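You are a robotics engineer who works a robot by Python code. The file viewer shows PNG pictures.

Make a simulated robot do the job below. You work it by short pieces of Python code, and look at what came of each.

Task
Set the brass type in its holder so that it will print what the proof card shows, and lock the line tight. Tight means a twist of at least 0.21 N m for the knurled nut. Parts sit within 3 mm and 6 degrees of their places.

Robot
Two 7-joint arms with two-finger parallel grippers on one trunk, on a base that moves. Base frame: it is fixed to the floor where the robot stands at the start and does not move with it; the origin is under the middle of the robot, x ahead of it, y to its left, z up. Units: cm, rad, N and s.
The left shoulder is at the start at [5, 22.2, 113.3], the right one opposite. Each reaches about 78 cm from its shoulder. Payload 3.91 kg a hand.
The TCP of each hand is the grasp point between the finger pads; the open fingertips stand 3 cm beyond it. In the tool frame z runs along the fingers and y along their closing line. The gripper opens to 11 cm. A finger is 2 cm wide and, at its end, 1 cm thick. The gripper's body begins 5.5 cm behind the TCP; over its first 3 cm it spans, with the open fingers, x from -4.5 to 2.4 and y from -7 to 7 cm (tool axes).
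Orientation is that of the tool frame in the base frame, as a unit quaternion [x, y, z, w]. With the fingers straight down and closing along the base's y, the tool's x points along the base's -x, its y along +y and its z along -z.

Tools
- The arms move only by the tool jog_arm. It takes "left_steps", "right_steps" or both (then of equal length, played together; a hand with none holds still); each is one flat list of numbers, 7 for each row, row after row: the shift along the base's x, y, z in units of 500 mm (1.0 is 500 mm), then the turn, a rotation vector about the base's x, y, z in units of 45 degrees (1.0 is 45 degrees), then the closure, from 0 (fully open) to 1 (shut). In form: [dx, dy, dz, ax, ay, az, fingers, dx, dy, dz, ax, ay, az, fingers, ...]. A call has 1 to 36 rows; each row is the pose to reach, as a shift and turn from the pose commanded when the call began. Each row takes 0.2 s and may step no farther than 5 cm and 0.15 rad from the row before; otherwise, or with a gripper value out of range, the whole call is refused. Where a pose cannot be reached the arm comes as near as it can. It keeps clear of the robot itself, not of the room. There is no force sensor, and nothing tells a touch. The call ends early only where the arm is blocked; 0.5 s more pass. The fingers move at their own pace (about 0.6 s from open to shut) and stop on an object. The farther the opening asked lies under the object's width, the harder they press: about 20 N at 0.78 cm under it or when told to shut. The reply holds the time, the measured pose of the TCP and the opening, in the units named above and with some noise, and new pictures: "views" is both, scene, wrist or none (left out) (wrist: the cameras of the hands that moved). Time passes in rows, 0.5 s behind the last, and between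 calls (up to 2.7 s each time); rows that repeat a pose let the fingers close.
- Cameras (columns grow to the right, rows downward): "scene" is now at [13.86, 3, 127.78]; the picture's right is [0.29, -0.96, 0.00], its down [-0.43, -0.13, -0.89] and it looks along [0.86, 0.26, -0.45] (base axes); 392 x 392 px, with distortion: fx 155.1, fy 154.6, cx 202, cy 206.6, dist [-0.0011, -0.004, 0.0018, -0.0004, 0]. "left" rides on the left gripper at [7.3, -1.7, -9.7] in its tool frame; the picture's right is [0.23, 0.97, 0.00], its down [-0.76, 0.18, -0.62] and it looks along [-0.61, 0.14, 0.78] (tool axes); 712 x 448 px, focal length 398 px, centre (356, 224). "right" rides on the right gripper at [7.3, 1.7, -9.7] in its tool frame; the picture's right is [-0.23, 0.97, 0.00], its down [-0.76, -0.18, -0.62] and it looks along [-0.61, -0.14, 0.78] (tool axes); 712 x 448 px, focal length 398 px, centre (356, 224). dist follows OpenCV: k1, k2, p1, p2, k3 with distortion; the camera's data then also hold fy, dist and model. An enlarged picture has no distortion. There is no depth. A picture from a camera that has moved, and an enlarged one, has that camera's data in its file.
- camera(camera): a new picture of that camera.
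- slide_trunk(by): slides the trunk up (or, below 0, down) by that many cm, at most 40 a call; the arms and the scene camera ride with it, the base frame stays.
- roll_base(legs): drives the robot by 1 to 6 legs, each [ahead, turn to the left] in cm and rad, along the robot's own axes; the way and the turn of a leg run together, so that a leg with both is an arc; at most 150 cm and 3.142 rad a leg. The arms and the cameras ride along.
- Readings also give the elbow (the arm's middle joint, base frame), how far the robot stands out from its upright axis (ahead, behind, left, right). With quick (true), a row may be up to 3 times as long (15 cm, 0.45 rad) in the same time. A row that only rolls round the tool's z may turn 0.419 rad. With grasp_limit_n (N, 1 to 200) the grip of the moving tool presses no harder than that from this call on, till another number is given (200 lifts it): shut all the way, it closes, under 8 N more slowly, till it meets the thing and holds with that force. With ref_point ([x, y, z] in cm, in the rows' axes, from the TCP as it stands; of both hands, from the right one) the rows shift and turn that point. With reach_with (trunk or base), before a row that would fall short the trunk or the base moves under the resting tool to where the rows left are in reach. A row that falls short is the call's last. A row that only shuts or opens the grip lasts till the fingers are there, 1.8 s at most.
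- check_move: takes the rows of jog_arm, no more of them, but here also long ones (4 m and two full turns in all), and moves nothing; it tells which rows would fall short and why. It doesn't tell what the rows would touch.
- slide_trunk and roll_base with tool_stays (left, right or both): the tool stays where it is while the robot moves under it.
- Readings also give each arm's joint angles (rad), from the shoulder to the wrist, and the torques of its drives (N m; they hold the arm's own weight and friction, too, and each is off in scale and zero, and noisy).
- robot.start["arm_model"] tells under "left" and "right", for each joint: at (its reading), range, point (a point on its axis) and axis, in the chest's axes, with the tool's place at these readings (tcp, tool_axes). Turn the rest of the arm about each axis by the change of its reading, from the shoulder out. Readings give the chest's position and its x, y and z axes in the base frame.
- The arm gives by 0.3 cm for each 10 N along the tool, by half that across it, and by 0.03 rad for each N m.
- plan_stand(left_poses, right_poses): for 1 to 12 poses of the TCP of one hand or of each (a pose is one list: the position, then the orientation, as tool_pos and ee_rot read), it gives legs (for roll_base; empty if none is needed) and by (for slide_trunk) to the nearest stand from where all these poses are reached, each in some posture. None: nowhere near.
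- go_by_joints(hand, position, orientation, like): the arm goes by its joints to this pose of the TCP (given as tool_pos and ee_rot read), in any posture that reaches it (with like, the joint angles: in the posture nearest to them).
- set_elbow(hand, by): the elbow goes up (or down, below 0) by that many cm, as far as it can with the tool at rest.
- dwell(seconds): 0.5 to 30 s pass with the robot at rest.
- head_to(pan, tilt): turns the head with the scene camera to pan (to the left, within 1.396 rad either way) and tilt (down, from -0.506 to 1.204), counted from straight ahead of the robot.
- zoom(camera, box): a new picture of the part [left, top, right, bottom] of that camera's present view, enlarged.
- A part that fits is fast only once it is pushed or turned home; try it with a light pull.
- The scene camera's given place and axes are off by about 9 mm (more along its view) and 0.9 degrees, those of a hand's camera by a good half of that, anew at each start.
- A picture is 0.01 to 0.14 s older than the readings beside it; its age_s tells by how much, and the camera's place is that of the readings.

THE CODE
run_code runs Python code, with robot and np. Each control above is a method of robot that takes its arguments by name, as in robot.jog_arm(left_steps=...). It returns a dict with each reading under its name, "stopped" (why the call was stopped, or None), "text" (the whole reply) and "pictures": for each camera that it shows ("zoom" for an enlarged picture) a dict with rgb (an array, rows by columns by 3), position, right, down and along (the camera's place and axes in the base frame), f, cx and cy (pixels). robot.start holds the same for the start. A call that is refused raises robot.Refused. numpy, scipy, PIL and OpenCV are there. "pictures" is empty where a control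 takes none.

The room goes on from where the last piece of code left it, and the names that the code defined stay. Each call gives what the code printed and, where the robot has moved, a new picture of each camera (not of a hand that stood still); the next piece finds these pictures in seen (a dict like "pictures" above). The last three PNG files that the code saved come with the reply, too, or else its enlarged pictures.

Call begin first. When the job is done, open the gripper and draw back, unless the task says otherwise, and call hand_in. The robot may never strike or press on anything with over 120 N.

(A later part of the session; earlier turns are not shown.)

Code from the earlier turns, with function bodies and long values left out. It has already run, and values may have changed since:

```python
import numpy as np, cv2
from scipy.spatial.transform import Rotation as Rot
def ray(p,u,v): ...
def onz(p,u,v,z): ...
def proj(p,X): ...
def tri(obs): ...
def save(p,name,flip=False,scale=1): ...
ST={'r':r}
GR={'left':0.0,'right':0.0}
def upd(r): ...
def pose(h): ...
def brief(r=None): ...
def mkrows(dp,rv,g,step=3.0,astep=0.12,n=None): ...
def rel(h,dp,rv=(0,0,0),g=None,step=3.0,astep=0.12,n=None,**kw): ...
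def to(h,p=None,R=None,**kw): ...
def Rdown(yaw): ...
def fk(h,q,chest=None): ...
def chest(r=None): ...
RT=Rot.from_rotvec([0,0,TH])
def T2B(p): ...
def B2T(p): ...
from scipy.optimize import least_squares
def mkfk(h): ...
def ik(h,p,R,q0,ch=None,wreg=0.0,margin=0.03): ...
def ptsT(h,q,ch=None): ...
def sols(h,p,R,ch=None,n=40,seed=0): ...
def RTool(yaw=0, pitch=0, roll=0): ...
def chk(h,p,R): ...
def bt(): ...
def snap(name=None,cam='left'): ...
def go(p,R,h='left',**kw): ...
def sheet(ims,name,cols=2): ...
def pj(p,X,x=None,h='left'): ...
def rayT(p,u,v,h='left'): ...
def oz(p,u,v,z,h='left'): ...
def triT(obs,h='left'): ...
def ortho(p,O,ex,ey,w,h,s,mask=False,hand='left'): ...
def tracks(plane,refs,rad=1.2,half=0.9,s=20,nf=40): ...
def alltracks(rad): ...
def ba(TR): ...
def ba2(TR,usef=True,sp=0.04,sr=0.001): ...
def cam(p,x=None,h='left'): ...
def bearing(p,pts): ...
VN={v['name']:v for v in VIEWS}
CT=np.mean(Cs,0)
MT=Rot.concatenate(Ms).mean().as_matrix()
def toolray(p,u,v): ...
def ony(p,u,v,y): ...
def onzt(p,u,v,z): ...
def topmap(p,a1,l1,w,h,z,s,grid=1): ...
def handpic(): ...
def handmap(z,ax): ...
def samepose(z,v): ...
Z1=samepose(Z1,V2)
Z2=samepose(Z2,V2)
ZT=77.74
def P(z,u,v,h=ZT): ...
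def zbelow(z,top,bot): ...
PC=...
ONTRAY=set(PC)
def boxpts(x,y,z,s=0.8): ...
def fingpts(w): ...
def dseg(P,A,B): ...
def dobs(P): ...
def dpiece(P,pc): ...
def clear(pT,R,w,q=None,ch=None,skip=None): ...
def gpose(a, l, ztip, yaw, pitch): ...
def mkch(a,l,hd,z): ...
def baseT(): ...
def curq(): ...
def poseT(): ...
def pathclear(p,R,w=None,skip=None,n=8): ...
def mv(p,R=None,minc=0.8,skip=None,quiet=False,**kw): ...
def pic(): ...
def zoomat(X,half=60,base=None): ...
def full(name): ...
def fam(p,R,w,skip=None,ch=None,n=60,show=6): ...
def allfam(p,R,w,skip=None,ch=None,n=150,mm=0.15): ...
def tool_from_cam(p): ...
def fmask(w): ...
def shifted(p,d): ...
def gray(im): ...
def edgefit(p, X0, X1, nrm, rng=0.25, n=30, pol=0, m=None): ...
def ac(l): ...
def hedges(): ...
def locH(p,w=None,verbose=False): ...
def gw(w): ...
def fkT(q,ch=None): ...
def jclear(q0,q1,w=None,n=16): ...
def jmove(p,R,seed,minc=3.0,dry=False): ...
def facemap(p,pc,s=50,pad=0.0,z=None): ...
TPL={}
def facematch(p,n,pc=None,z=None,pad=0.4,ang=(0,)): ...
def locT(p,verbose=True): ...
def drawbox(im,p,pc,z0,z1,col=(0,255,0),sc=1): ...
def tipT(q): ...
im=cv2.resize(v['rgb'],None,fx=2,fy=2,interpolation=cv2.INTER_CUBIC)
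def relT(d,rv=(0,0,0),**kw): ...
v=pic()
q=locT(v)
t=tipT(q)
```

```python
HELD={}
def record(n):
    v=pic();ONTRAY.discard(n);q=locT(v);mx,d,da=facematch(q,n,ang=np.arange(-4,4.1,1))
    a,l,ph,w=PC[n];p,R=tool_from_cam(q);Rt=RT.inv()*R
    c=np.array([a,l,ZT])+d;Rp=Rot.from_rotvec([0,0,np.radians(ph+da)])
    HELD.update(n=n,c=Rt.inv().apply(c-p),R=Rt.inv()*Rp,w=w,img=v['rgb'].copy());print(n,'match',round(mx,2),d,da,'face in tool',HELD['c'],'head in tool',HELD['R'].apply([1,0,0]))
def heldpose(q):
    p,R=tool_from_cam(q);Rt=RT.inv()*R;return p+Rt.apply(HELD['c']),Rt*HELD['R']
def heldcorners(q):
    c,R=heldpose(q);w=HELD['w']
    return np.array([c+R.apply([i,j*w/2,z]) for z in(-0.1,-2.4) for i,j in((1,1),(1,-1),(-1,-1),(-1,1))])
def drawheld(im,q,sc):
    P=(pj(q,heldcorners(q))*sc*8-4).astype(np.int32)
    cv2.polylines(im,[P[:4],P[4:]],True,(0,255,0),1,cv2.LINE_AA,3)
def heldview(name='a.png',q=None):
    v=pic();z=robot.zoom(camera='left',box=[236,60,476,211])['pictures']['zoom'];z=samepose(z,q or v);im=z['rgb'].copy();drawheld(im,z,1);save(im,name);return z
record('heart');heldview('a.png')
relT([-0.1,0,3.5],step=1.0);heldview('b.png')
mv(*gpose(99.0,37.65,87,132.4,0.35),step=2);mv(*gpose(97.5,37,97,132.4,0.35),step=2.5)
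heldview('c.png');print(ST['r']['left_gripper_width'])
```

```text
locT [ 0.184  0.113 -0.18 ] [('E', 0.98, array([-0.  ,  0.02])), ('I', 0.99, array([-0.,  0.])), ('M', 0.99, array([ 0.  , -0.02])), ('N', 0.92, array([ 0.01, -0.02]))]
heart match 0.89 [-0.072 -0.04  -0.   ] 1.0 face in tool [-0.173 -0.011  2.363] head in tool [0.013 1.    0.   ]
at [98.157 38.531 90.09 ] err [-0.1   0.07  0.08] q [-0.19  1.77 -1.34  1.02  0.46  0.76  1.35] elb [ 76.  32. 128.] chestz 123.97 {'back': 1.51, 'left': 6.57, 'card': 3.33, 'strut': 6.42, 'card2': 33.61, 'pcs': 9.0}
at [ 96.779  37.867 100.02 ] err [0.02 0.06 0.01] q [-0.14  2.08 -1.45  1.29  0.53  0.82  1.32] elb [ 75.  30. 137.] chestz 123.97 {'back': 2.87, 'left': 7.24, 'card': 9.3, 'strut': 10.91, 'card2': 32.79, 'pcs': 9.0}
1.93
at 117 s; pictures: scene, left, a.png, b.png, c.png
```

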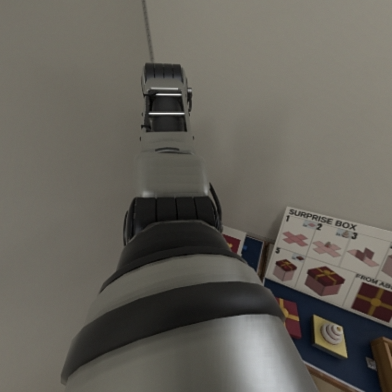

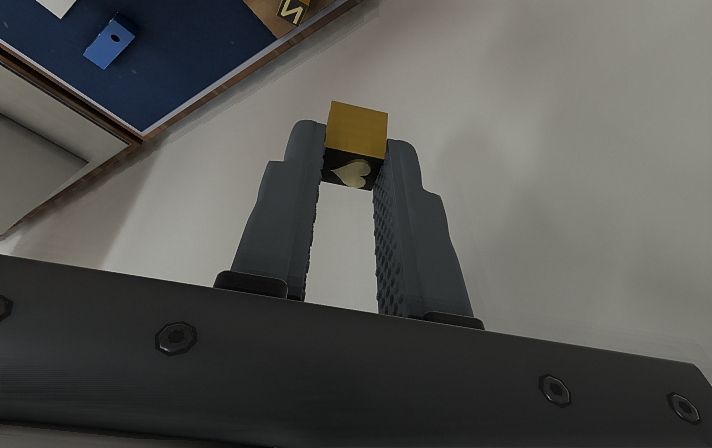

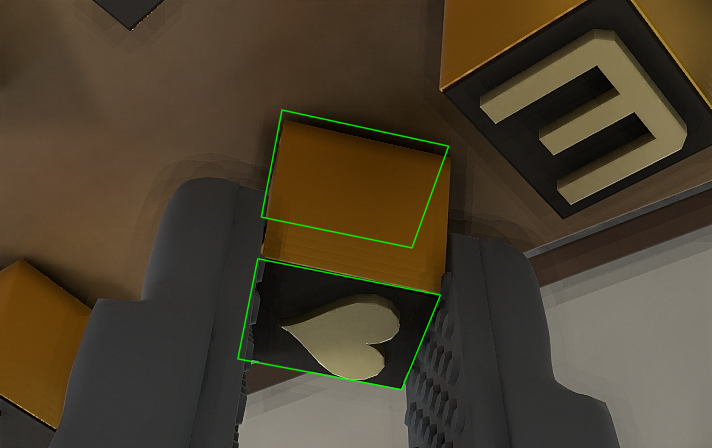

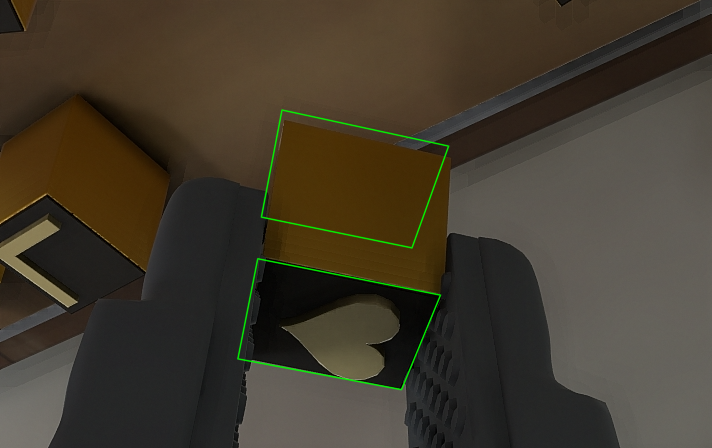

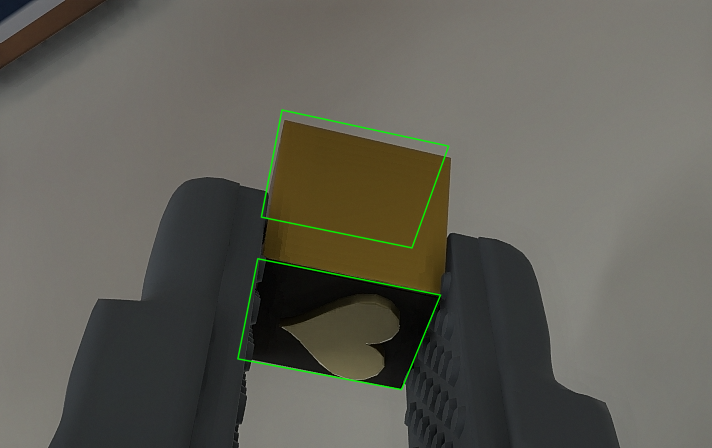

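```python
HB=2.22
def heldcorners(q):
    c,R=heldpose(q);w=HELD['w']
    return np.array([c+R.apply([i,j*w/2,z]) for z in(-0.11,-HB) for i,j in((1,1),(1,-1),(-1,-1),(-1,1))])
YH=-np.degrees(0.0037)
mv(*gpose(87,35,97.5,115,0.35),minc=2.5,step=2.5)
mv(*gpose(78,33,94,95,0.35),minc=2.5,step=2.5)
mv(*gpose(70,32,85,90+YH,0.35),minc=2.5,step=2.5)
mv(*gpose(67.66,32.2,79.3,90+YH,0.35),minc=2.5,step=2)
def hstate(verbose=True):
    v=pic();q=locH(v,verbose=verbose);c,R=heldpose(q);b=c+R.apply([0,0,-HB]);e=R.as_euler('xyz',degrees=True)
    if e[2]>90:e[2]-=180
    if e[2]<-90:e[2]+=180
    print('bottom',b,'off a',round(b[0]-ac(b[1]),3),'tilt/yaw',(e-[0,0,YH]).round(2),'tip',tipT(q))
    return q,b,e
q,b,e=hstate();heldview('a.png',q)
```

```text
at [ 86.436  35.903 100.56 ] err [-0.1  -0.09  0.05] q [ 0.07  2.26 -1.65  1.68  0.5   0.74  0.89] elb [ 71.  30. 141.] chestz 123.97 {'back': 12.44, 'left': 6.94, 'card': 4.47, 'strut': 6.22, 'card2': 32.29, 'pcs': 9.0}
at [77.946 34.032 96.83 ] err [ 0.04 -0.06 -0.18] q [ 0.22  2.27 -1.8   1.9   0.38  0.62  0.5 ] elb [ 69.  33. 141.] chestz 123.97 {'back': 20.54, 'left': 7.62, 'card': 5.96, 'strut': 6.55, 'card2': 31.6, 'pcs': 9.0}
at [69.893 33.273 88.02 ] err [-0.11  0.18  0.01] q [ 0.61  2.11 -2.21  1.97  0.45  0.36  0.15] elb [ 68.  38. 135.] chestz 123.98 {'back': 28.57, 'left': 8.37, 'card': 8.56, 'strut': 10.6, 'card2': 31.06, 'pcs': 9.0}
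at [67.704 33.352 82.27 ] err [ 0.04  0.06 -0.04] q [ 0.93  1.98 -2.56  1.87  0.68  0.3  -0.13] elb [ 68.  39. 129.] chestz 123.98 {'back': 28.58, 'left': 8.28, 'card': 7.59, 'strut': 12.66, 'card2': 30.87, 'pcs': 9.0}
loc [-0.144 -0.042 -0.008] n 21 res 0.015
bottom [67.717 32.185 78.011] off a 0.06 tilt/yaw [-0.    0.44  0.88] tip [67.743 32.065 79.385]
at 123 s; pictures: scene, left, a.png
```

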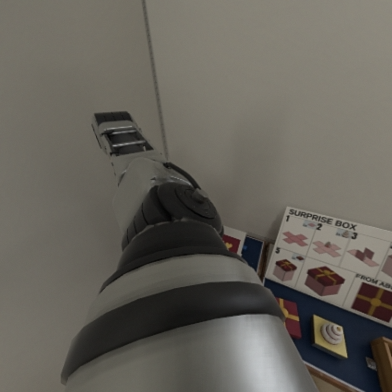

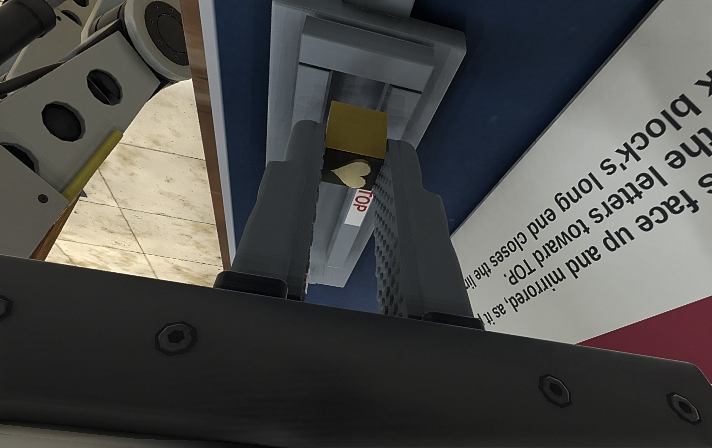

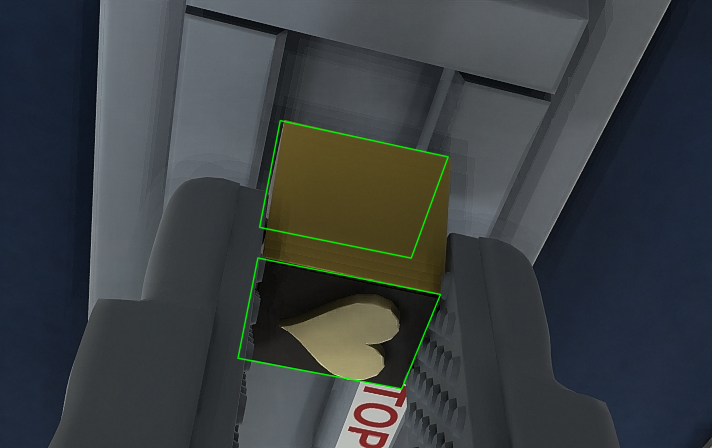

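```python
HELD['c']=HELD['c']+[0,0.04,0]
def snaphead():
    up=HELD['R'].apply([0,0,1]);hd=np.array([0,np.sign(HELD['R'].apply([1,0,0])[1]),0]);up[1]=0;up/=np.linalg.norm(up)
    HELD['R']=Rot.from_matrix(np.array([hd,np.cross(up,hd),up]).T)
snaphead()
def rchk(d,rv=(0,0,0),**kw):
    t=robot.check_move(left_steps=mkrows(T2B(d),T2B(rv),GR['left'],step=kw.get('step',3.0)))['text']
    if 'every row' not in t: raise RuntimeError(t)
    r=relT(d,rv,**kw)
    if r['stopped']: raise RuntimeError(r['stopped'])
    return r
def align(l,z,tol=0.035,n=4):
    for i in range(n):
        q,b,e=hstate(False);d=np.array([ac(l),l,z])-b;rv=-np.radians([e[0],e[1],e[2]-YH])
        if abs(d[0])<tol and abs(d[1])<0.12 and abs(d[2])<0.12 and np.abs(rv).max()<0.012:return q,True
        rv[np.abs(rv)<0.005]=0
        rchk(d,rv,step=0.7,ref_point=[float(x) for x in T2B(b-tool_from_cam(q)[0])])
    q,b,e=hstate(False);return q,abs(b[0]-ac(l))<tol*1.5
q,ok=align(32.45,77.1);print(ok,curq());heldview('a.png',q)
```

```text
bottom [67.781 32.237 77.97 ] off a 0.123 tilt/yaw [-0.01  0.17  0.18] tip [67.756 32.116 79.344]
bottom [67.693 32.392 77.128] off a 0.035 tilt/yaw [-0.12  0.05  0.09] tip [67.666 32.274 78.502]
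bottom [67.637 32.139 77.074] off a -0.02 tilt/yaw [-0.07  0.16  0.02] tip [67.611 32.02  78.448]
bottom [67.649 32.735 77.176] off a -0.011 tilt/yaw [-0.02  0.1   0.17] tip [67.622 32.614 78.55 ]
bottom [67.608 32.403 77.127] off a -0.05 tilt/yaw [-0.1   0.2   0.07] tip [67.584 32.285 78.501]
True [ 0.77   1.847 -2.524  1.84   1.052  0.424 -0.415]
at 125 s; pictures: scene, left, a.png
```

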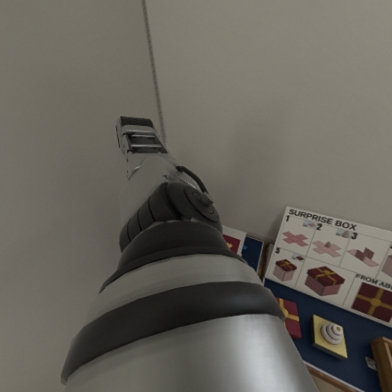

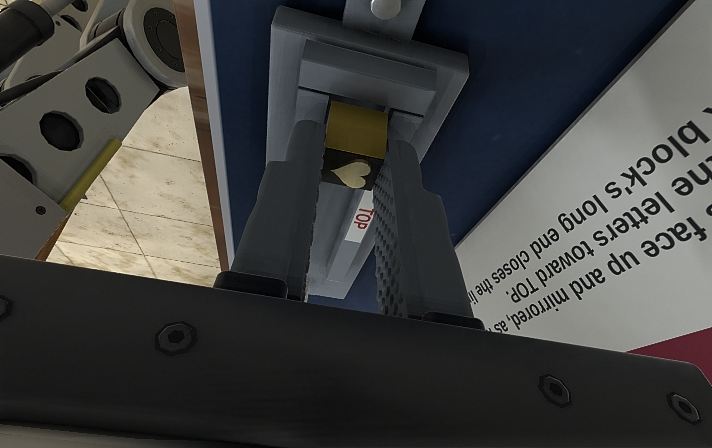

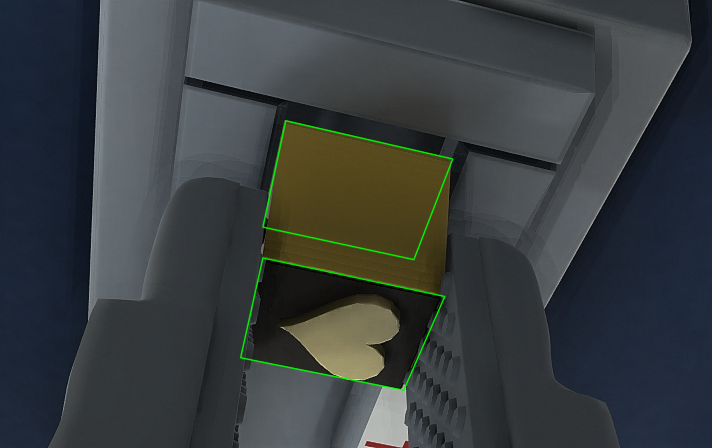

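```python
def slip():
    a=gray(pic()['rgb']);b=gray(HELD['img']);u,v=pj(dict(position=np.zeros(3),right=[1,0,0],down=[0,1,0],along=[0,0,1],f=1,cx=0,cy=0),[0,0,1]) if False else (0,0)
    q=(HELD['c']-CT)@MT;u=int(356+398.4*q[0]/q[2]);v=int(224+398.4*q[1]/q[2])
    T=b[v-14:v+14,u-20:u+20];c=cv2.matchTemplate(a[v-24:v+24,u-30:u+30],T,cv2.TM_CCOEFF_NORMED);_,mx,_,(x,y)=cv2.minMaxLoc(c);return round(mx,2),x-10,y-10
rchk([0.05,0,-0.6],step=0.2);q,b,e=hstate();print(slip(),ST['r']['left_joint torques']);heldview('a.png',q)
```

```text
loc [-0.048  0.341 -0.056] n 14 res 0.01
bottom [67.687 32.872 76.45 ] off a 0.027 tilt/yaw [0.02 0.1  0.08] tip [67.66  32.75  77.823]
(0.97, 0, 0) [-3.39, 8.83, -0.85, 0.24, -0.15, 0.46, 0.01]
at 126 s; pictures: scene, left, a.png
```

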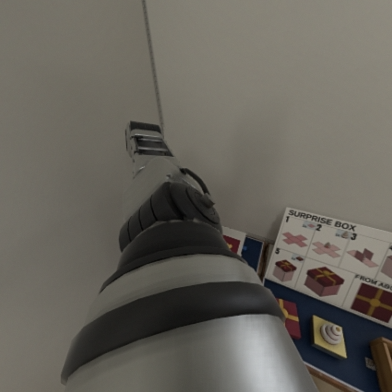

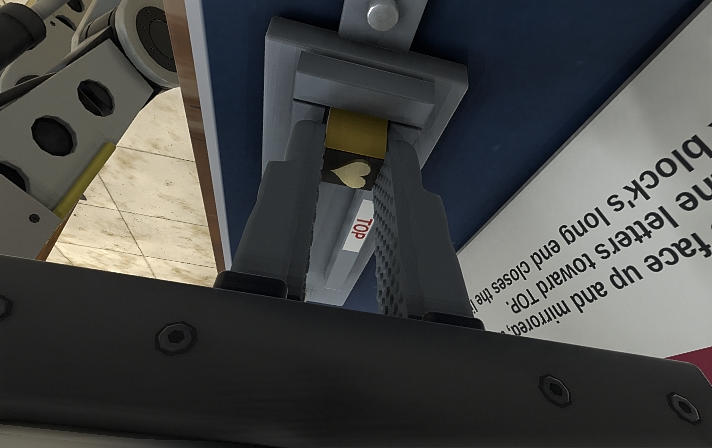

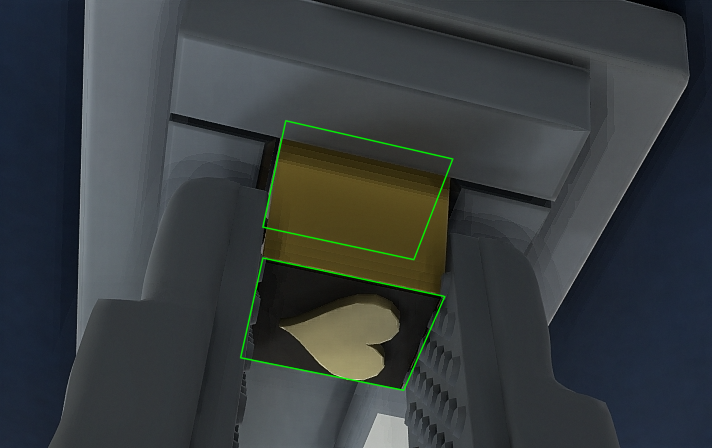

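```python
rchk([0,0.0,-0.42],step=0.2);q,b,e=hstate();print(slip())
rchk([0,0.1,0],step=0.2);print(slip());heldview('a.png',q)
rel('left',[0,0,0],g=gw(2.9))
rchk([0,0,3],step=1.0)
```

```text
loc [-0.072  0.182 -0.013] n 14 res 0.01
bottom [67.682 32.805 76.04 ] off a 0.022 tilt/yaw [0.   0.28 0.16] tip [67.659 32.684 77.414]
(0.97, 0, 0)
(0.97, 0, 0)
at 129 s; pictures: scene, left, a.png
```

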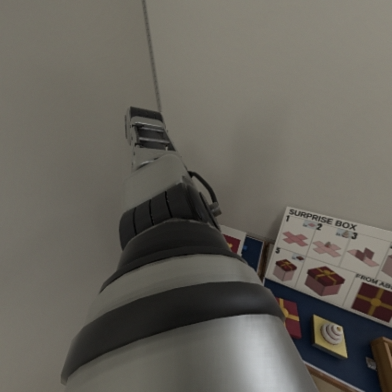

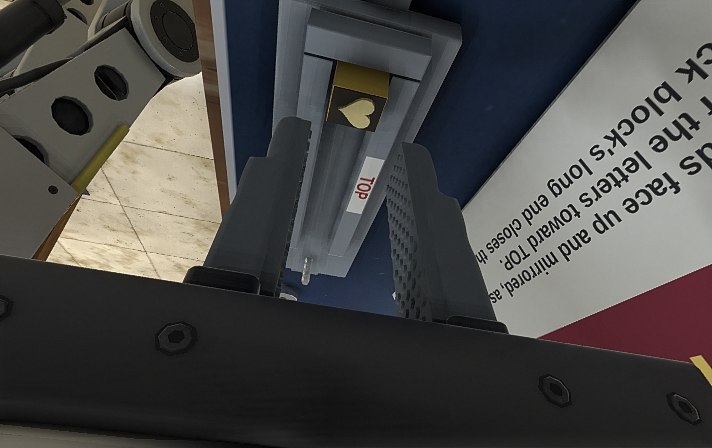

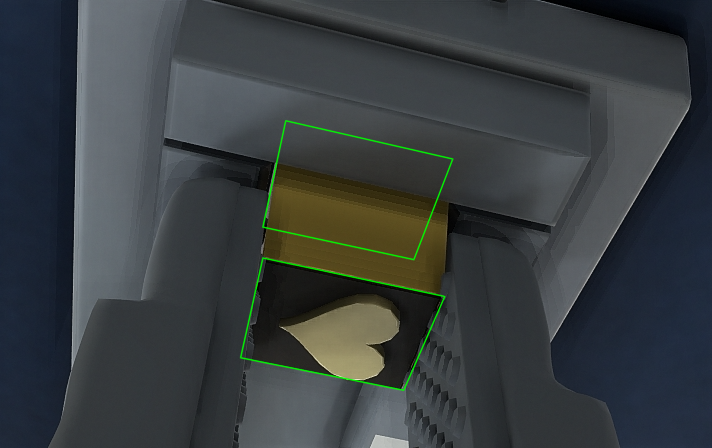

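```python
PLACED={'heart':32.8}
SEED={'hold':[0.1,1.75,-1.7,2.1,-0.3,-0.4,-2.0],'mid':[0.1,2.15,-1.55,2.05,-0.3,0.1,-1.9],'top':[0.4,2.25,-1.4,1.8,-0.8,0.75,-1.45],'tray':[0.4,1.9,-1.5,1.2,-0.8,0.85,-1.45]}
def seed(k,yaw):
    s=np.array(SEED[k],float);s[6]=np.clip(s[6]+np.radians(yaw+90),-2.8,2.8);return s
mv(*gpose(72,32,89,90,0.3))
jmove(*gpose(75,33,92,-90,0),seed('mid',-90))
jmove(*gpose(86,37,98,-90,0),seed('top',-90))
jmove(*gpose(93.6,45,97,-91,0),seed('tray',-90),minc=2.5)
```

```text
at [71.951 32.826 91.94 ] err [-0.05 -0.12 -0.12] q [ 0.09  2.14 -1.85  2.04  0.81  0.48 -0.06] elb [ 72.  32. 138.] chestz 123.83 {'back': 25.0, 'left': 9.22, 'card': 8.3, 'strut': 9.94, 'card2': 30.73, 'pcs': 9.0}
jat [74.963 32.919 95.24 ] q [ 0.1   2.31 -1.63  2.17 -0.44  0.14 -1.85] want [ 0.08  2.31 -1.62  2.17 -0.34  0.15 -1.94] t 133.1 None {'back': 20.24, 'left': 8.92, 'card': 7.36, 'strut': 8.55, 'card2': 25.14, 'pcs': 9.0, 'zmin': np.float64(91.9)}
REFUSED [ 0.47  2.31 -1.54  1.75 -0.79  0.74 -1.58] 0.004 {'back': 12.5, 'left': 12.55, 'card': 2.68, 'strut': 3.94, 'card2': 24.71, 'pcs': 9.0, 'zmin': np.float64(95.3)}
Traceback (most recent call last):
  File "code47", line 8, in <module>
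    jmove(*gpose(86,37,98,-90,0),seed('top',-90))
    ~~~~~^^^^^^^^^^^^^^^^^^^^^^^^^^^^^^^^^^^^^^^^
  File "code38", line 14, in jmove
    if not dry: raise RuntimeError('jmove')
                ^^^^^^^^^^^^^^^^^^^^^^^^^^^
RuntimeError: jmove
at 133 s; pictures: scene, left
```

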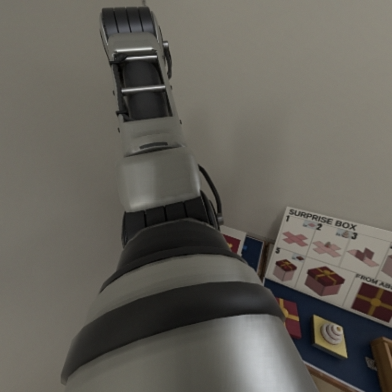

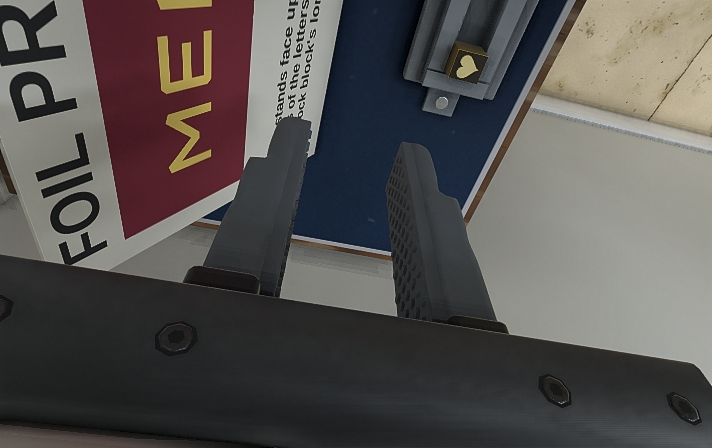

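```python
SEED['up']=[0.3,2.35,-1.5,2.0,-0.7,0.55,-1.55]
jmove(*gpose(80,36,99,-90,0),seed('up',-90))
jmove(*gpose(93.8,45.5,99,-91,0),seed('tray',-90),minc=2.5)
upd(robot.slide_trunk(by=-6));print(ST['r']['chest position'],poseT()[0])
mv(*gpose(93.7,47.2,86,-91,0));mv(*gpose(93.56,47.43,79.2,-90.9,0),skip='H')
v=pic();q=locT(v);print(tipT(q))
```

```text
jat [ 80.054  35.991 102.17 ] q [ 0.39  2.47 -1.6   2.   -0.72  0.59 -1.64] want [ 0.38  2.47 -1.6   1.99 -0.7   0.58 -1.65] t 134.3 None {'back': 18.5, 'left': 14.21, 'card': 6.22, 'strut': 6.81, 'card2': 25.1, 'pcs': 9.0, 'zmin': np.float64(95.3)}
jat [ 93.903  45.54  102.29 ] q [ 0.53  2.05 -1.57  1.11 -0.63  1.04 -1.91] want [ 0.56  2.06 -1.59  1.11 -0.64  1.04 -1.91] t 136.3 None {'back': 4.66, 'left': 4.8, 'card': 5.99, 'strut': 7.99, 'card2': 27.61, 'pcs': 9.0, 'zmin': np.float64(102.0)}
[29.1, 13.48, 118.21] [93.794 45.489 96.3  ]
at [93.805 47.239 89.11 ] err [ 0.1   0.04 -0.09] q [ 0.68  1.88 -1.83  0.96 -0.53  0.95 -2.02] elb [ 72.  36. 124.] chestz 118.21 {'back': 4.66, 'left': 3.04, 'card': 2.76, 'strut': 9.73, 'card2': 34.64, 'pcs': 8.16}
at [93.524 47.417 82.35 ] err [-0.04 -0.01 -0.05] q [ 0.78  1.69 -2.16  0.82 -0.24  0.86 -2.17] elb [ 74.  35. 119.] chestz 118.21 {'back': 4.94, 'left': 2.98, 'card': 2.15, 'strut': 7.3, 'card2': 33.06, 'pcs': 1.58}
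locT [ 0.111  0.006 -0.009] [('H', 0.97, array([-0.,  0.])), ('K', 1.0, array([-0.,  0.]))]
[93.684 47.426 79.177]
at 140 s; pictures: scene, right, left
```

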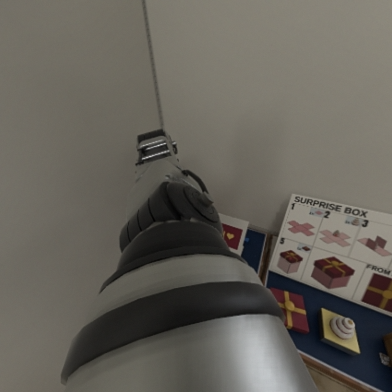

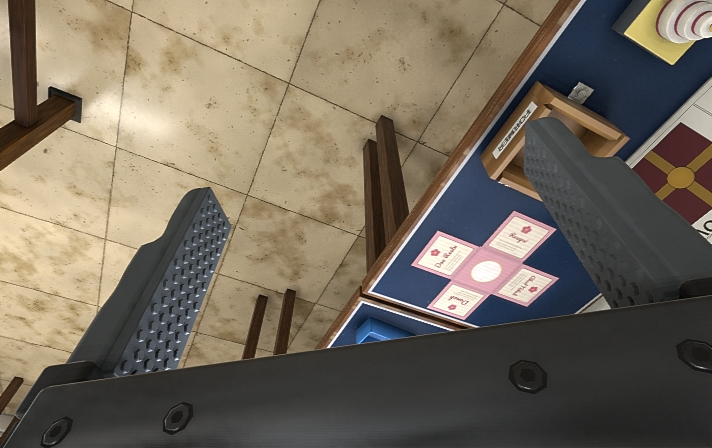

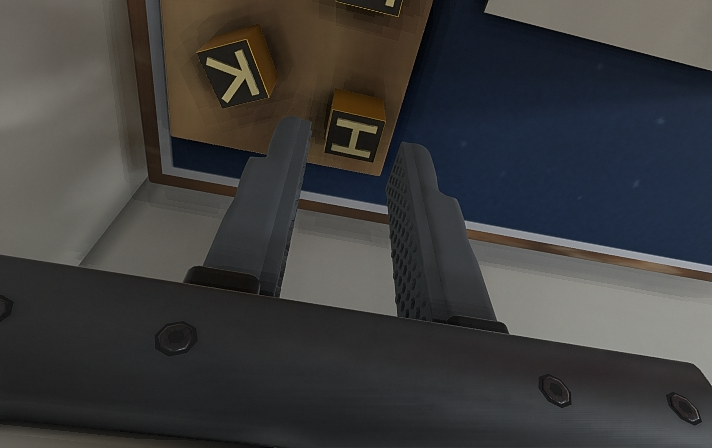

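```python
def grasp_target(n,yaw,off,zt=76.8):
    a,l,ph,w=PC[n];return np.array([a+off*np.cos(np.radians(yaw)),l+off*np.sin(np.radians(yaw)),zt])
def servo_tip(tg,tol=0.1,n=3,step=0.8):
    for i in range(n):
        q=locT(pic(),False);d=tg-tipT(q);print(' tip',tipT(q),'d',d)
        if np.abs(d).max()<tol:return q
        rchk(d,step=step)
    q=locT(pic(),False);print(' tip',tipT(q));return q
def pick(n,yaw,off,zt=76.8):
    tg=grasp_target(n,yaw,off,zt)
    servo_tip(tg+[0,0,1.5],n=2,tol=0.12)
    q=servo_tip(tg,n=2,tol=0.12);o=clear(*tool_from_cam(q),ST['r']['left_gripper_width'],curq(),skip=n);print(o)
    if np.abs(tipT(q)-tg).max()>0.2: raise RuntimeError('off')
    r=rel('left',[0,0,0],g=1.0);print('width',r['left_gripper_width']);record(n);snaphead()
pick('H',-90.9,0.25);heldview('a.png')
rchk([0,0,3.5],step=1.0);print(slip());heldview('b.png')
```

```text
tip [93.684 47.426 79.177] d [-0.128 -0.246 -0.877]
 tip [93.62  47.174 78.332] d [-0.064  0.006 -0.032]
 tip [93.62  47.174 78.332] d [-0.064  0.006 -1.532]
 tip [93.53  47.202 76.814] d [ 0.026 -0.022 -0.014]
{'back': 4.94, 'left': 3.34, 'card': 2.4, 'strut': 6.75, 'card2': 31.31, 'pcs': 0.7}
width 1.94
locT [ 0.13  -0.027  0.016] [('K', 0.99, array([-0.,  0.]))]
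H match 0.95 [-0.06  -0.019  0.   ] 0.0 face in tool [-0.273  0.038  2.242] head in tool [-0.001 -1.     0.006]
(0.99, 0, 0)
at 143 s; pictures: scene, left, a.png, b.png
```

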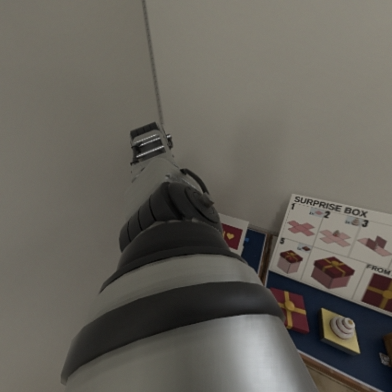

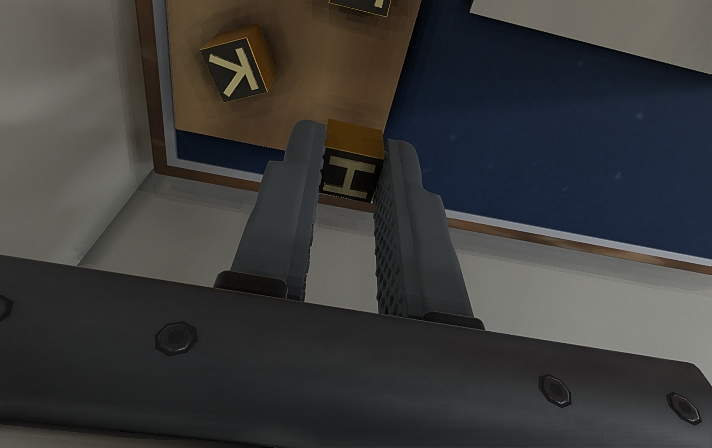

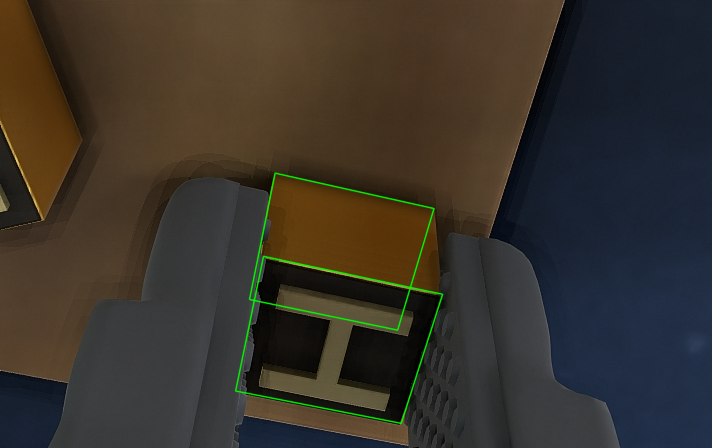

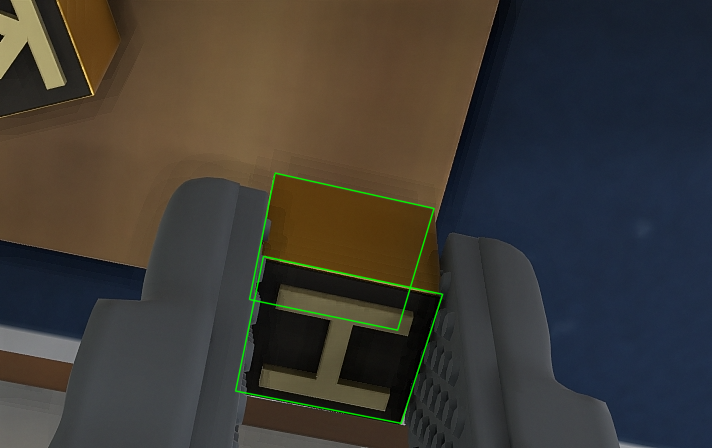

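```python
def trunk_to(z):
    r=ST['r'];by=min(z-r['chest position'][2],r['trunk travel left (down, up)'][1]-0.2)
    if abs(by)>0.7: upd(robot.slide_trunk(by=float(by)))
    print('trunk',ST['r']['chest position'][2],poseT()[0])
def tipnow(): 
    p,R=poseT();return p+(RT.inv()*R).apply([0,0,3.2])
def to_holder(l,pitch=0.0,yaw=-90):
    jmove(*gpose(80,35,99.5,yaw,pitch),seed('up',yaw),minc=3.5)
    jmove(*gpose(74,max(l,27),92,-90,pitch),seed('mid',-90),minc=3.5)
    jmove(*gpose(67.65,l,82,-90+YH,pitch),seed('hold',-90),minc=3.5)
mv(*gpose(93.7,47.0,86,-91,0),step=2.5);mv(*gpose(93.8,45.5,93.7,-91,0),step=2.5)
trunk_to(124)
to_holder(30.4)
print(slip())
q,b,e=hstate()
rchk(np.array([ac(30.5),30.5,78.4])-b,step=1.0)
q,b,e=hstate();heldview('a.png',q)
```

```text
at [93.783 47.235 89.27 ] err [0.08 0.23 0.07] q [ 0.66  1.88 -1.82  0.96 -0.54  0.96 -2.  ] elb [ 72.  36. 123.] chestz 118.2 {'back': 4.65, 'left': 3.22, 'card': 2.82, 'strut': 9.73, 'card2': 34.63, 'pcs': 8.36}
at [93.928 45.344 96.85 ] err [ 0.13 -0.16 -0.05] q [ 0.55  2.06 -1.57  1.11 -0.65  1.06 -1.9 ] elb [ 70.  36. 129.] chestz 118.2 {'back': 4.51, 'left': 4.87, 'card': 5.11, 'strut': 10.43, 'card2': 34.56, 'pcs': 9.0}
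trunk 123.94 [ 93.997  45.366 102.59 ]
jat [ 79.969  35.004 102.63 ] q [ 0.4   2.48 -1.57  2.02 -0.75  0.61 -1.58] want [ 0.41  2.49 -1.57  2.02 -0.77  0.61 -1.57] t 148.7 None {'back': 4.42, 'left': 4.9, 'card': 6.38, 'strut': 8.32, 'card2': 26.88, 'pcs': 9.0, 'zmin': np.float64(102.4)}
jat [73.973 30.334 95.26 ] q [ 0.01  2.33 -1.54  2.26 -0.5   0.07 -1.72] want [-0.01  2.32 -1.53  2.26 -0.32  0.06 -1.9 ] t 150.3 None {'back': 18.37, 'left': 14.46, 'card': 6.77, 'strut': 7.86, 'card2': 23.23, 'pcs': 9.0, 'zmin': np.float64(95.2)}
jat [67.739 30.462 85.21 ] q [ 0.01  1.92 -1.7   2.23 -0.37 -0.32 -1.93] want [ 0.07  1.92 -1.74  2.22 -0.31 -0.31 -2.01] t 151.7 None {'back': 22.24, 'left': 15.14, 'card': 8.22, 'strut': 10.24, 'card2': 23.13, 'pcs': 9.0, 'zmin': np.float64(85.2)}
(0.96, 0, 0)
loc [0.132 0.091 0.059] n 15 res 0.008
bottom [67.614 30.619 80.765] off a -0.038 tilt/yaw [-0.17  0.12  0.16] tip [67.654 30.349 82.028]
loc [ 0.052  0.013 -0.022] n 14 res 0.019
bottom [67.681 30.485 78.317] off a 0.03 tilt/yaw [-0.22  0.11  0.14] tip [67.722 30.216 79.58 ]
at 153 s; pictures: scene, right, left, a.png
```

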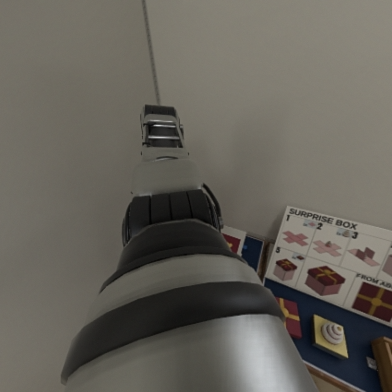

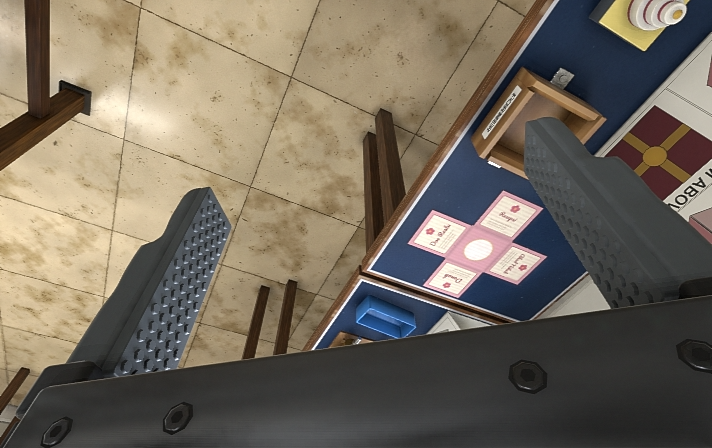

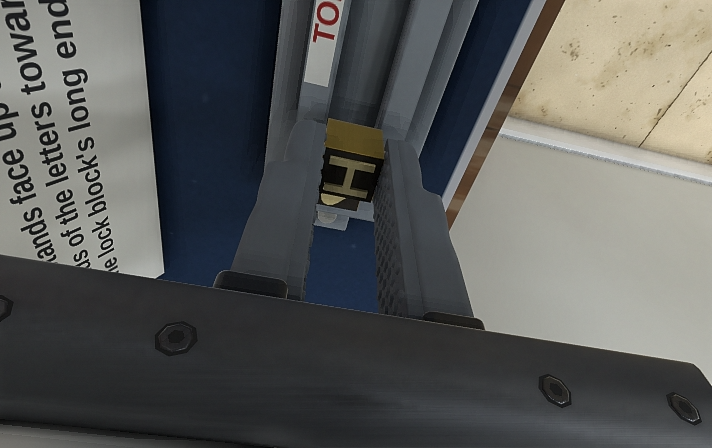

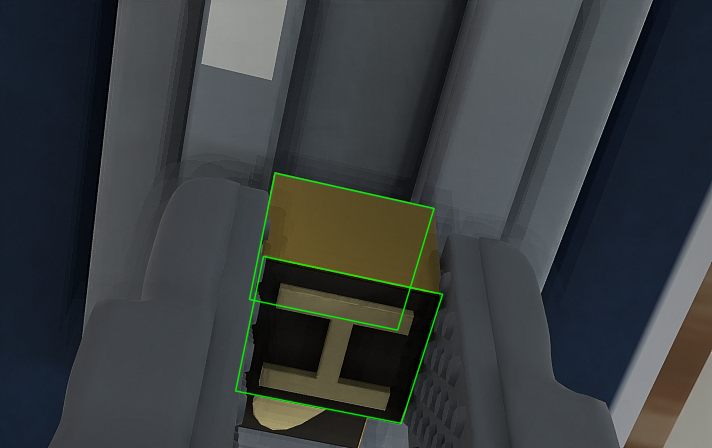

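```python
def insert(lf,gap=0.45):
    q,ok=align(lf-gap,77.1)
    if not ok: raise RuntimeError('not aligned')
    rchk([0,0,-0.55],step=0.2);q,b,e=hstate(False);s=slip();print(s)
    if b[2]>76.72 or abs(s[1])+abs(s[2])>1: heldview('a.png',q);raise RuntimeError('did not enter')
    rchk([np.clip(ac(b[1])-b[0],-.05,.05),0,75.96-b[2]],step=0.2);q,b,e=hstate(False);print(slip())
    rchk([0,lf-b[1]+0.03,0],step=0.2);q,b,e=hstate(False);print(slip());heldview('a.png',q)
    rel('left',[0,0,0],g=gw(2.9));rchk([0,0,3.5],step=1.0)
def holdermap(name='b.png',z=78.07):
    v=pic();q=locH(v,verbose=True)
    out={}
    for n,l in PLACED.items():
        mx,d,da=facematch(q,n,(ac(l),l,0,PC[n][3]),z=z);out[n]=(round(mx,2),round(l+d[1],2),round(d[0],2))
    print(out);return q
insert(31.0);PLACED['H']=31.0
rchk([0,-2,0]);q=holdermap()
```

```text
bottom [67.681 30.485 78.317] off a 0.03 tilt/yaw [-0.22  0.11  0.14] tip [67.722 30.216 79.58 ]
bottom [67.65  30.633 77.195] off a -0.001 tilt/yaw [-0.25  0.12  0.17] tip [67.691 30.365 78.459]
bottom [67.658 30.644 76.582] off a 0.006 tilt/yaw [-0.14  0.08  0.23] tip [67.698 30.374 77.845]
(0.97, 0, 0)
bottom [67.671 30.625 75.957] off a 0.019 tilt/yaw [-0.22  0.09  0.2 ] tip [67.711 30.356 77.22 ]
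(0.97, 0, 0)
bottom [67.673 30.983 75.967] off a 0.02 tilt/yaw [-0.21  0.04  0.15] tip [67.712 30.713 77.23 ]
(0.97, 0, 0)
loc [0.027 0.046 0.018] n 14 res 0.015
{'heart': (0.99, np.float64(32.9), np.float64(-0.02)), 'H': (0.98, np.float64(31.02), np.float64(-0.0))}
at 159 s; pictures: scene, left, a.png
```

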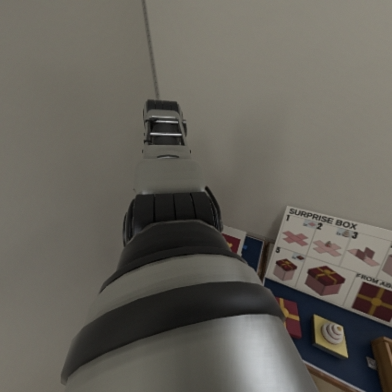

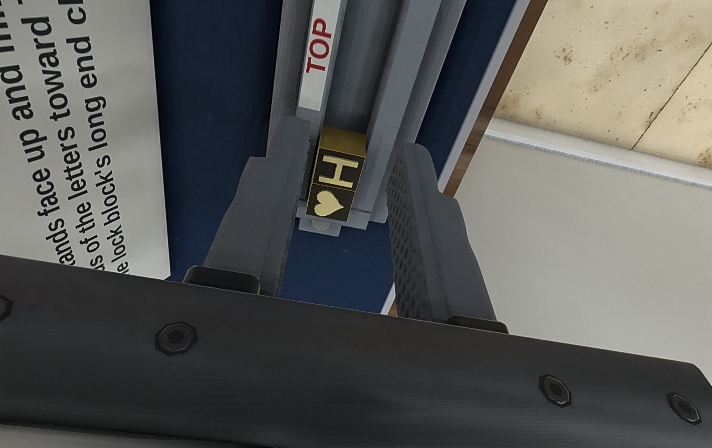

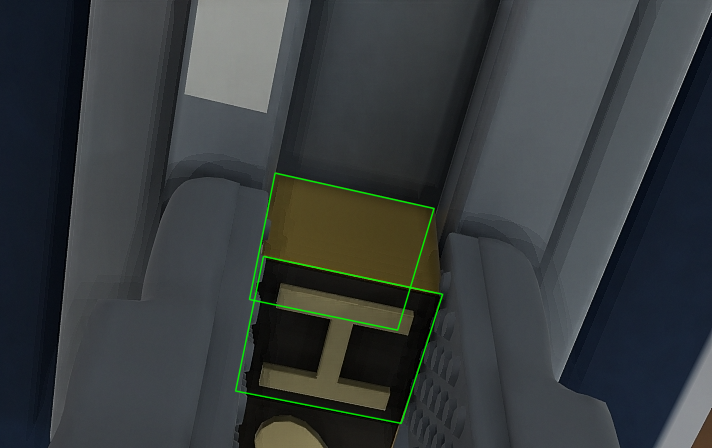

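```python
def to_tray(a,l,yaw,pitch=0.0,lm=30):
    jmove(*gpose(74,lm,92,-90,0),seed('mid',-90),minc=3.5)
    jmove(*gpose(80,35,99.5,yaw,0),seed('up',yaw),minc=3.5)
    jmove(*gpose(a,l,98,yaw,pitch),seed('tray',yaw),minc=2.0)
to_tray(95.2,38.9,-81)
mv(*gpose(95.2,38.9,83,-81,0),step=2.5);mv(*gpose(93.9,38.9,79.2,-81,0),skip='A',step=1.5)
v=pic();q=locT(v);print(tipT(q))
```

```text
jat [74.059 30.027 95.19 ] q [-0.02  2.34 -1.52  2.27 -0.29  0.07 -1.91] want [-0.02  2.33 -1.51  2.27 -0.32  0.06 -1.89] t 160.2 None {'back': 21.08, 'left': 16.13, 'card': 7.44, 'strut': 10.12, 'card2': 21.48, 'pcs': 9.0, 'zmin': np.float64(84.1)}
REFUSED [ 0.47  2.49 -1.57  2.02 -0.85  0.66 -1.35] 0.13 {'back': 18.09, 'left': 13.34, 'card': 6.44, 'strut': 7.8, 'card2': 22.83, 'pcs': 9.0, 'zmin': np.float64(95.3)}
Traceback (most recent call last):
  File "code52", line 6, in <module>
    to_tray(95.2,38.9,-81)
    ~~~~~~~^^^^^^^^^^^^^^^
  File "code52", line 4, in to_tray
    jmove(*gpose(80,35,99.5,yaw,0),seed('up',yaw),minc=3.5)
    ~~~~~^^^^^^^^^^^^^^^^^^^^^^^^^^^^^^^^^^^^^^^^^^^^^^^^^^
  File "code38", line 14, in jmove
    if not dry: raise RuntimeError('jmove')
                ^^^^^^^^^^^^^^^^^^^^^^^^^^^
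RuntimeError: jmove
at 160 s; pictures: scene, left
```

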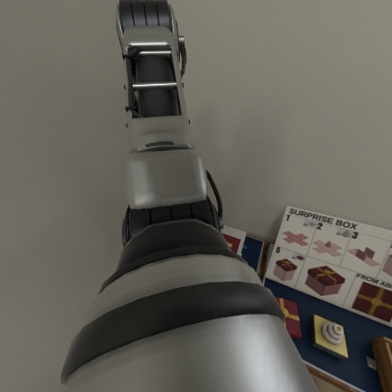

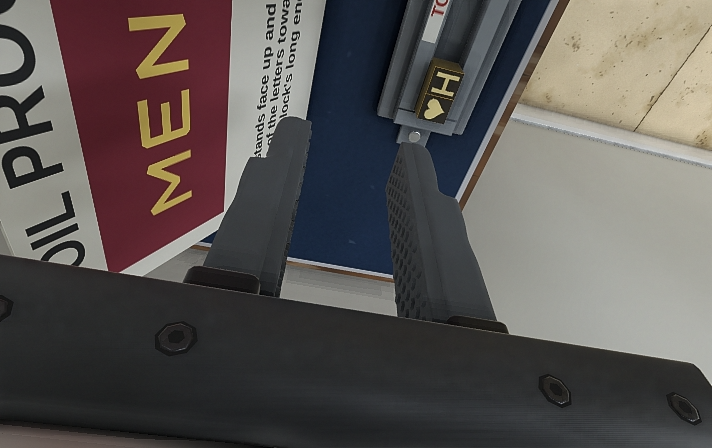

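```python
def to_tray(a,l,yaw,pitch=0.0,lm=30,start=0):
    if start<1: jmove(*gpose(74,lm,92,-90,0),seed('mid',-90),minc=3.5)
    jmove(*gpose(82,33,99.2,yaw,0),seed('up',yaw),minc=3.0)
    jmove(*gpose(a,l,98,yaw,pitch),seed('tray',yaw),minc=2.0)
def to_holder(l,pitch=0.0,yaw=-90):
    jmove(*gpose(82,33,99.2,yaw,pitch),seed('up',yaw),minc=2.0)
    jmove(*gpose(74,max(l,27),92.5,-90,pitch),seed('mid',-90),minc=3.5)
    jmove(*gpose(67.65,l,82,-90+YH,pitch),seed('hold',-90),minc=3.5)
to_tray(95.2,38.9,-81,start=1)
mv(*gpose(95.2,38.9,83,-81,0),step=2.5);mv(*gpose(93.9,38.9,79.2,-81,0),skip='A',step=1.5)
v=pic();q=locT(v);print(tipT(q))
```

```text
jat [ 82.021  32.962 102.35 ] q [ 0.31  2.45 -1.47  2.   -0.7   0.59 -1.39] want [ 0.3   2.45 -1.47  2.   -0.69  0.59 -1.39] t 161.5 None {'back': 16.19, 'left': 15.95, 'card': 5.42, 'strut': 7.22, 'card2': 22.53, 'pcs': 9.0, 'zmin': np.float64(95.3)}
jat [ 95.249  38.929 101.05 ] q [ 0.44  2.06 -1.39  1.27 -0.75  0.99 -1.5 ] want [ 0.48  2.05 -1.4   1.27 -0.78  1.   -1.49] t 163.3 None {'back': 2.99, 'left': 11.31, 'card': 5.77, 'strut': 7.63, 'card2': 24.61, 'pcs': 9.0, 'zmin': np.float64(101.2)}
at [95.11  38.918 86.25 ] err [-0.09  0.02  0.05] q [ 0.47  1.7  -1.65  1.06 -0.61  0.73 -1.62] elb [ 75.  34. 126.] chestz 123.86 {'back': 3.14, 'left': 11.3, 'card': 2.23, 'strut': 3.81, 'card2': 28.61, 'pcs': 5.28}
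at [93.915 38.795 82.59 ] err [ 0.01 -0.11  0.19] q [ 0.45  1.62 -1.72  1.01 -0.49  0.66 -1.69] elb [ 76.  33. 123.] chestz 123.86 {'back': 4.27, 'left': 11.36, 'card': 1.06, 'strut': 1.94, 'card2': 28.78, 'pcs': 1.72}
locT [ 0.157  0.061 -0.062] [('A', 0.99, array([-0.02, -0.  ])), ('T', 0.99, array([-0.02,  0.04]))]
[94.093 38.804 79.209]
at 166 s; pictures: scene, left
```

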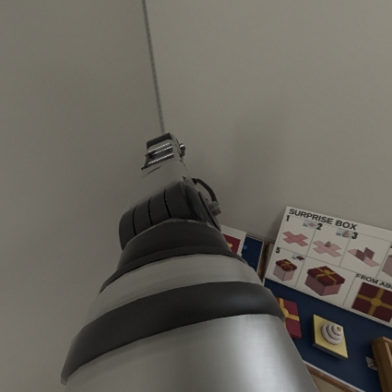

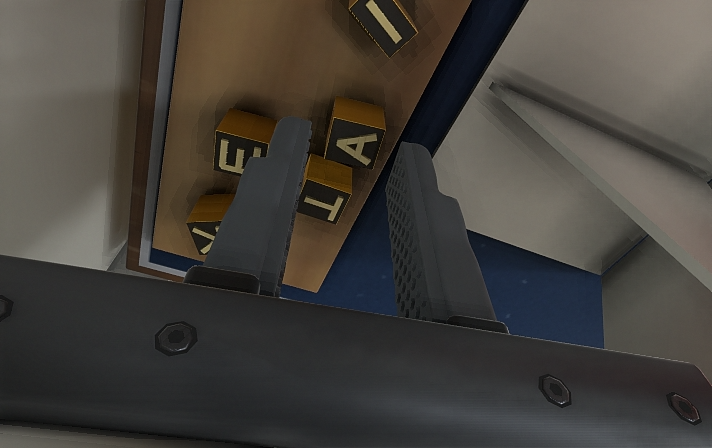

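```python
pick('A',-81,0.25);heldview('a.png')
rchk([0,0,2.6],step=1.0);print(slip())
mv(*gpose(95.2,38.9,83,-81,0),step=1.5);mv(*gpose(95.2,38.9,99,-81,0),step=2.5);print(slip());heldview('b.png')
```

```text
tip [94.093 38.804 79.209] d [-0.224  0.069 -0.909]
 tip [93.914 38.876 78.34 ] d [-0.045 -0.003 -0.04 ]
 tip [93.914 38.876 78.34 ] d [-0.045 -0.003 -1.54 ]
 tip [93.806 38.864 76.725] d [0.063 0.009 0.075]
{'back': 4.36, 'left': 11.32, 'card': 1.72, 'strut': 1.3, 'card2': 29.16, 'pcs': 0.63}
width 1.95
locT [ 0.075  0.01  -0.07 ] [('E', 0.99, array([0., 0.])), ('I', 0.99, array([-0.01, -0.02]))]
A match 0.96 [-0.059 -0.01   0.   ] 1.0 face in tool [-0.199  0.015  2.137] head in tool [-0.016 -1.    -0.003]
(0.99, 0, 0)
at [95.18  38.908 86.13 ] err [-0.02  0.01 -0.07] q [ 0.45  1.7  -1.63  1.04 -0.61  0.75 -1.61] elb [ 76.  34. 125.] chestz 123.85 {'back': 2.97, 'left': 11.41, 'card': 2.36, 'strut': 3.95, 'card2': 28.64, 'pcs': 5.18}
at [ 95.157  38.935 102.24 ] err [-0.04  0.04  0.04] q [ 0.51  2.07 -1.39  1.28 -0.81  1.02 -1.48] elb [ 70.  36. 135.] chestz 123.94 {'back': 3.0, 'left': 11.33, 'card': 8.73, 'strut': 10.91, 'card2': 28.56, 'pcs': 9.0}
(0.99, 0, 0)
at 172 s; pictures: scene, left, a.png, b.png
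```

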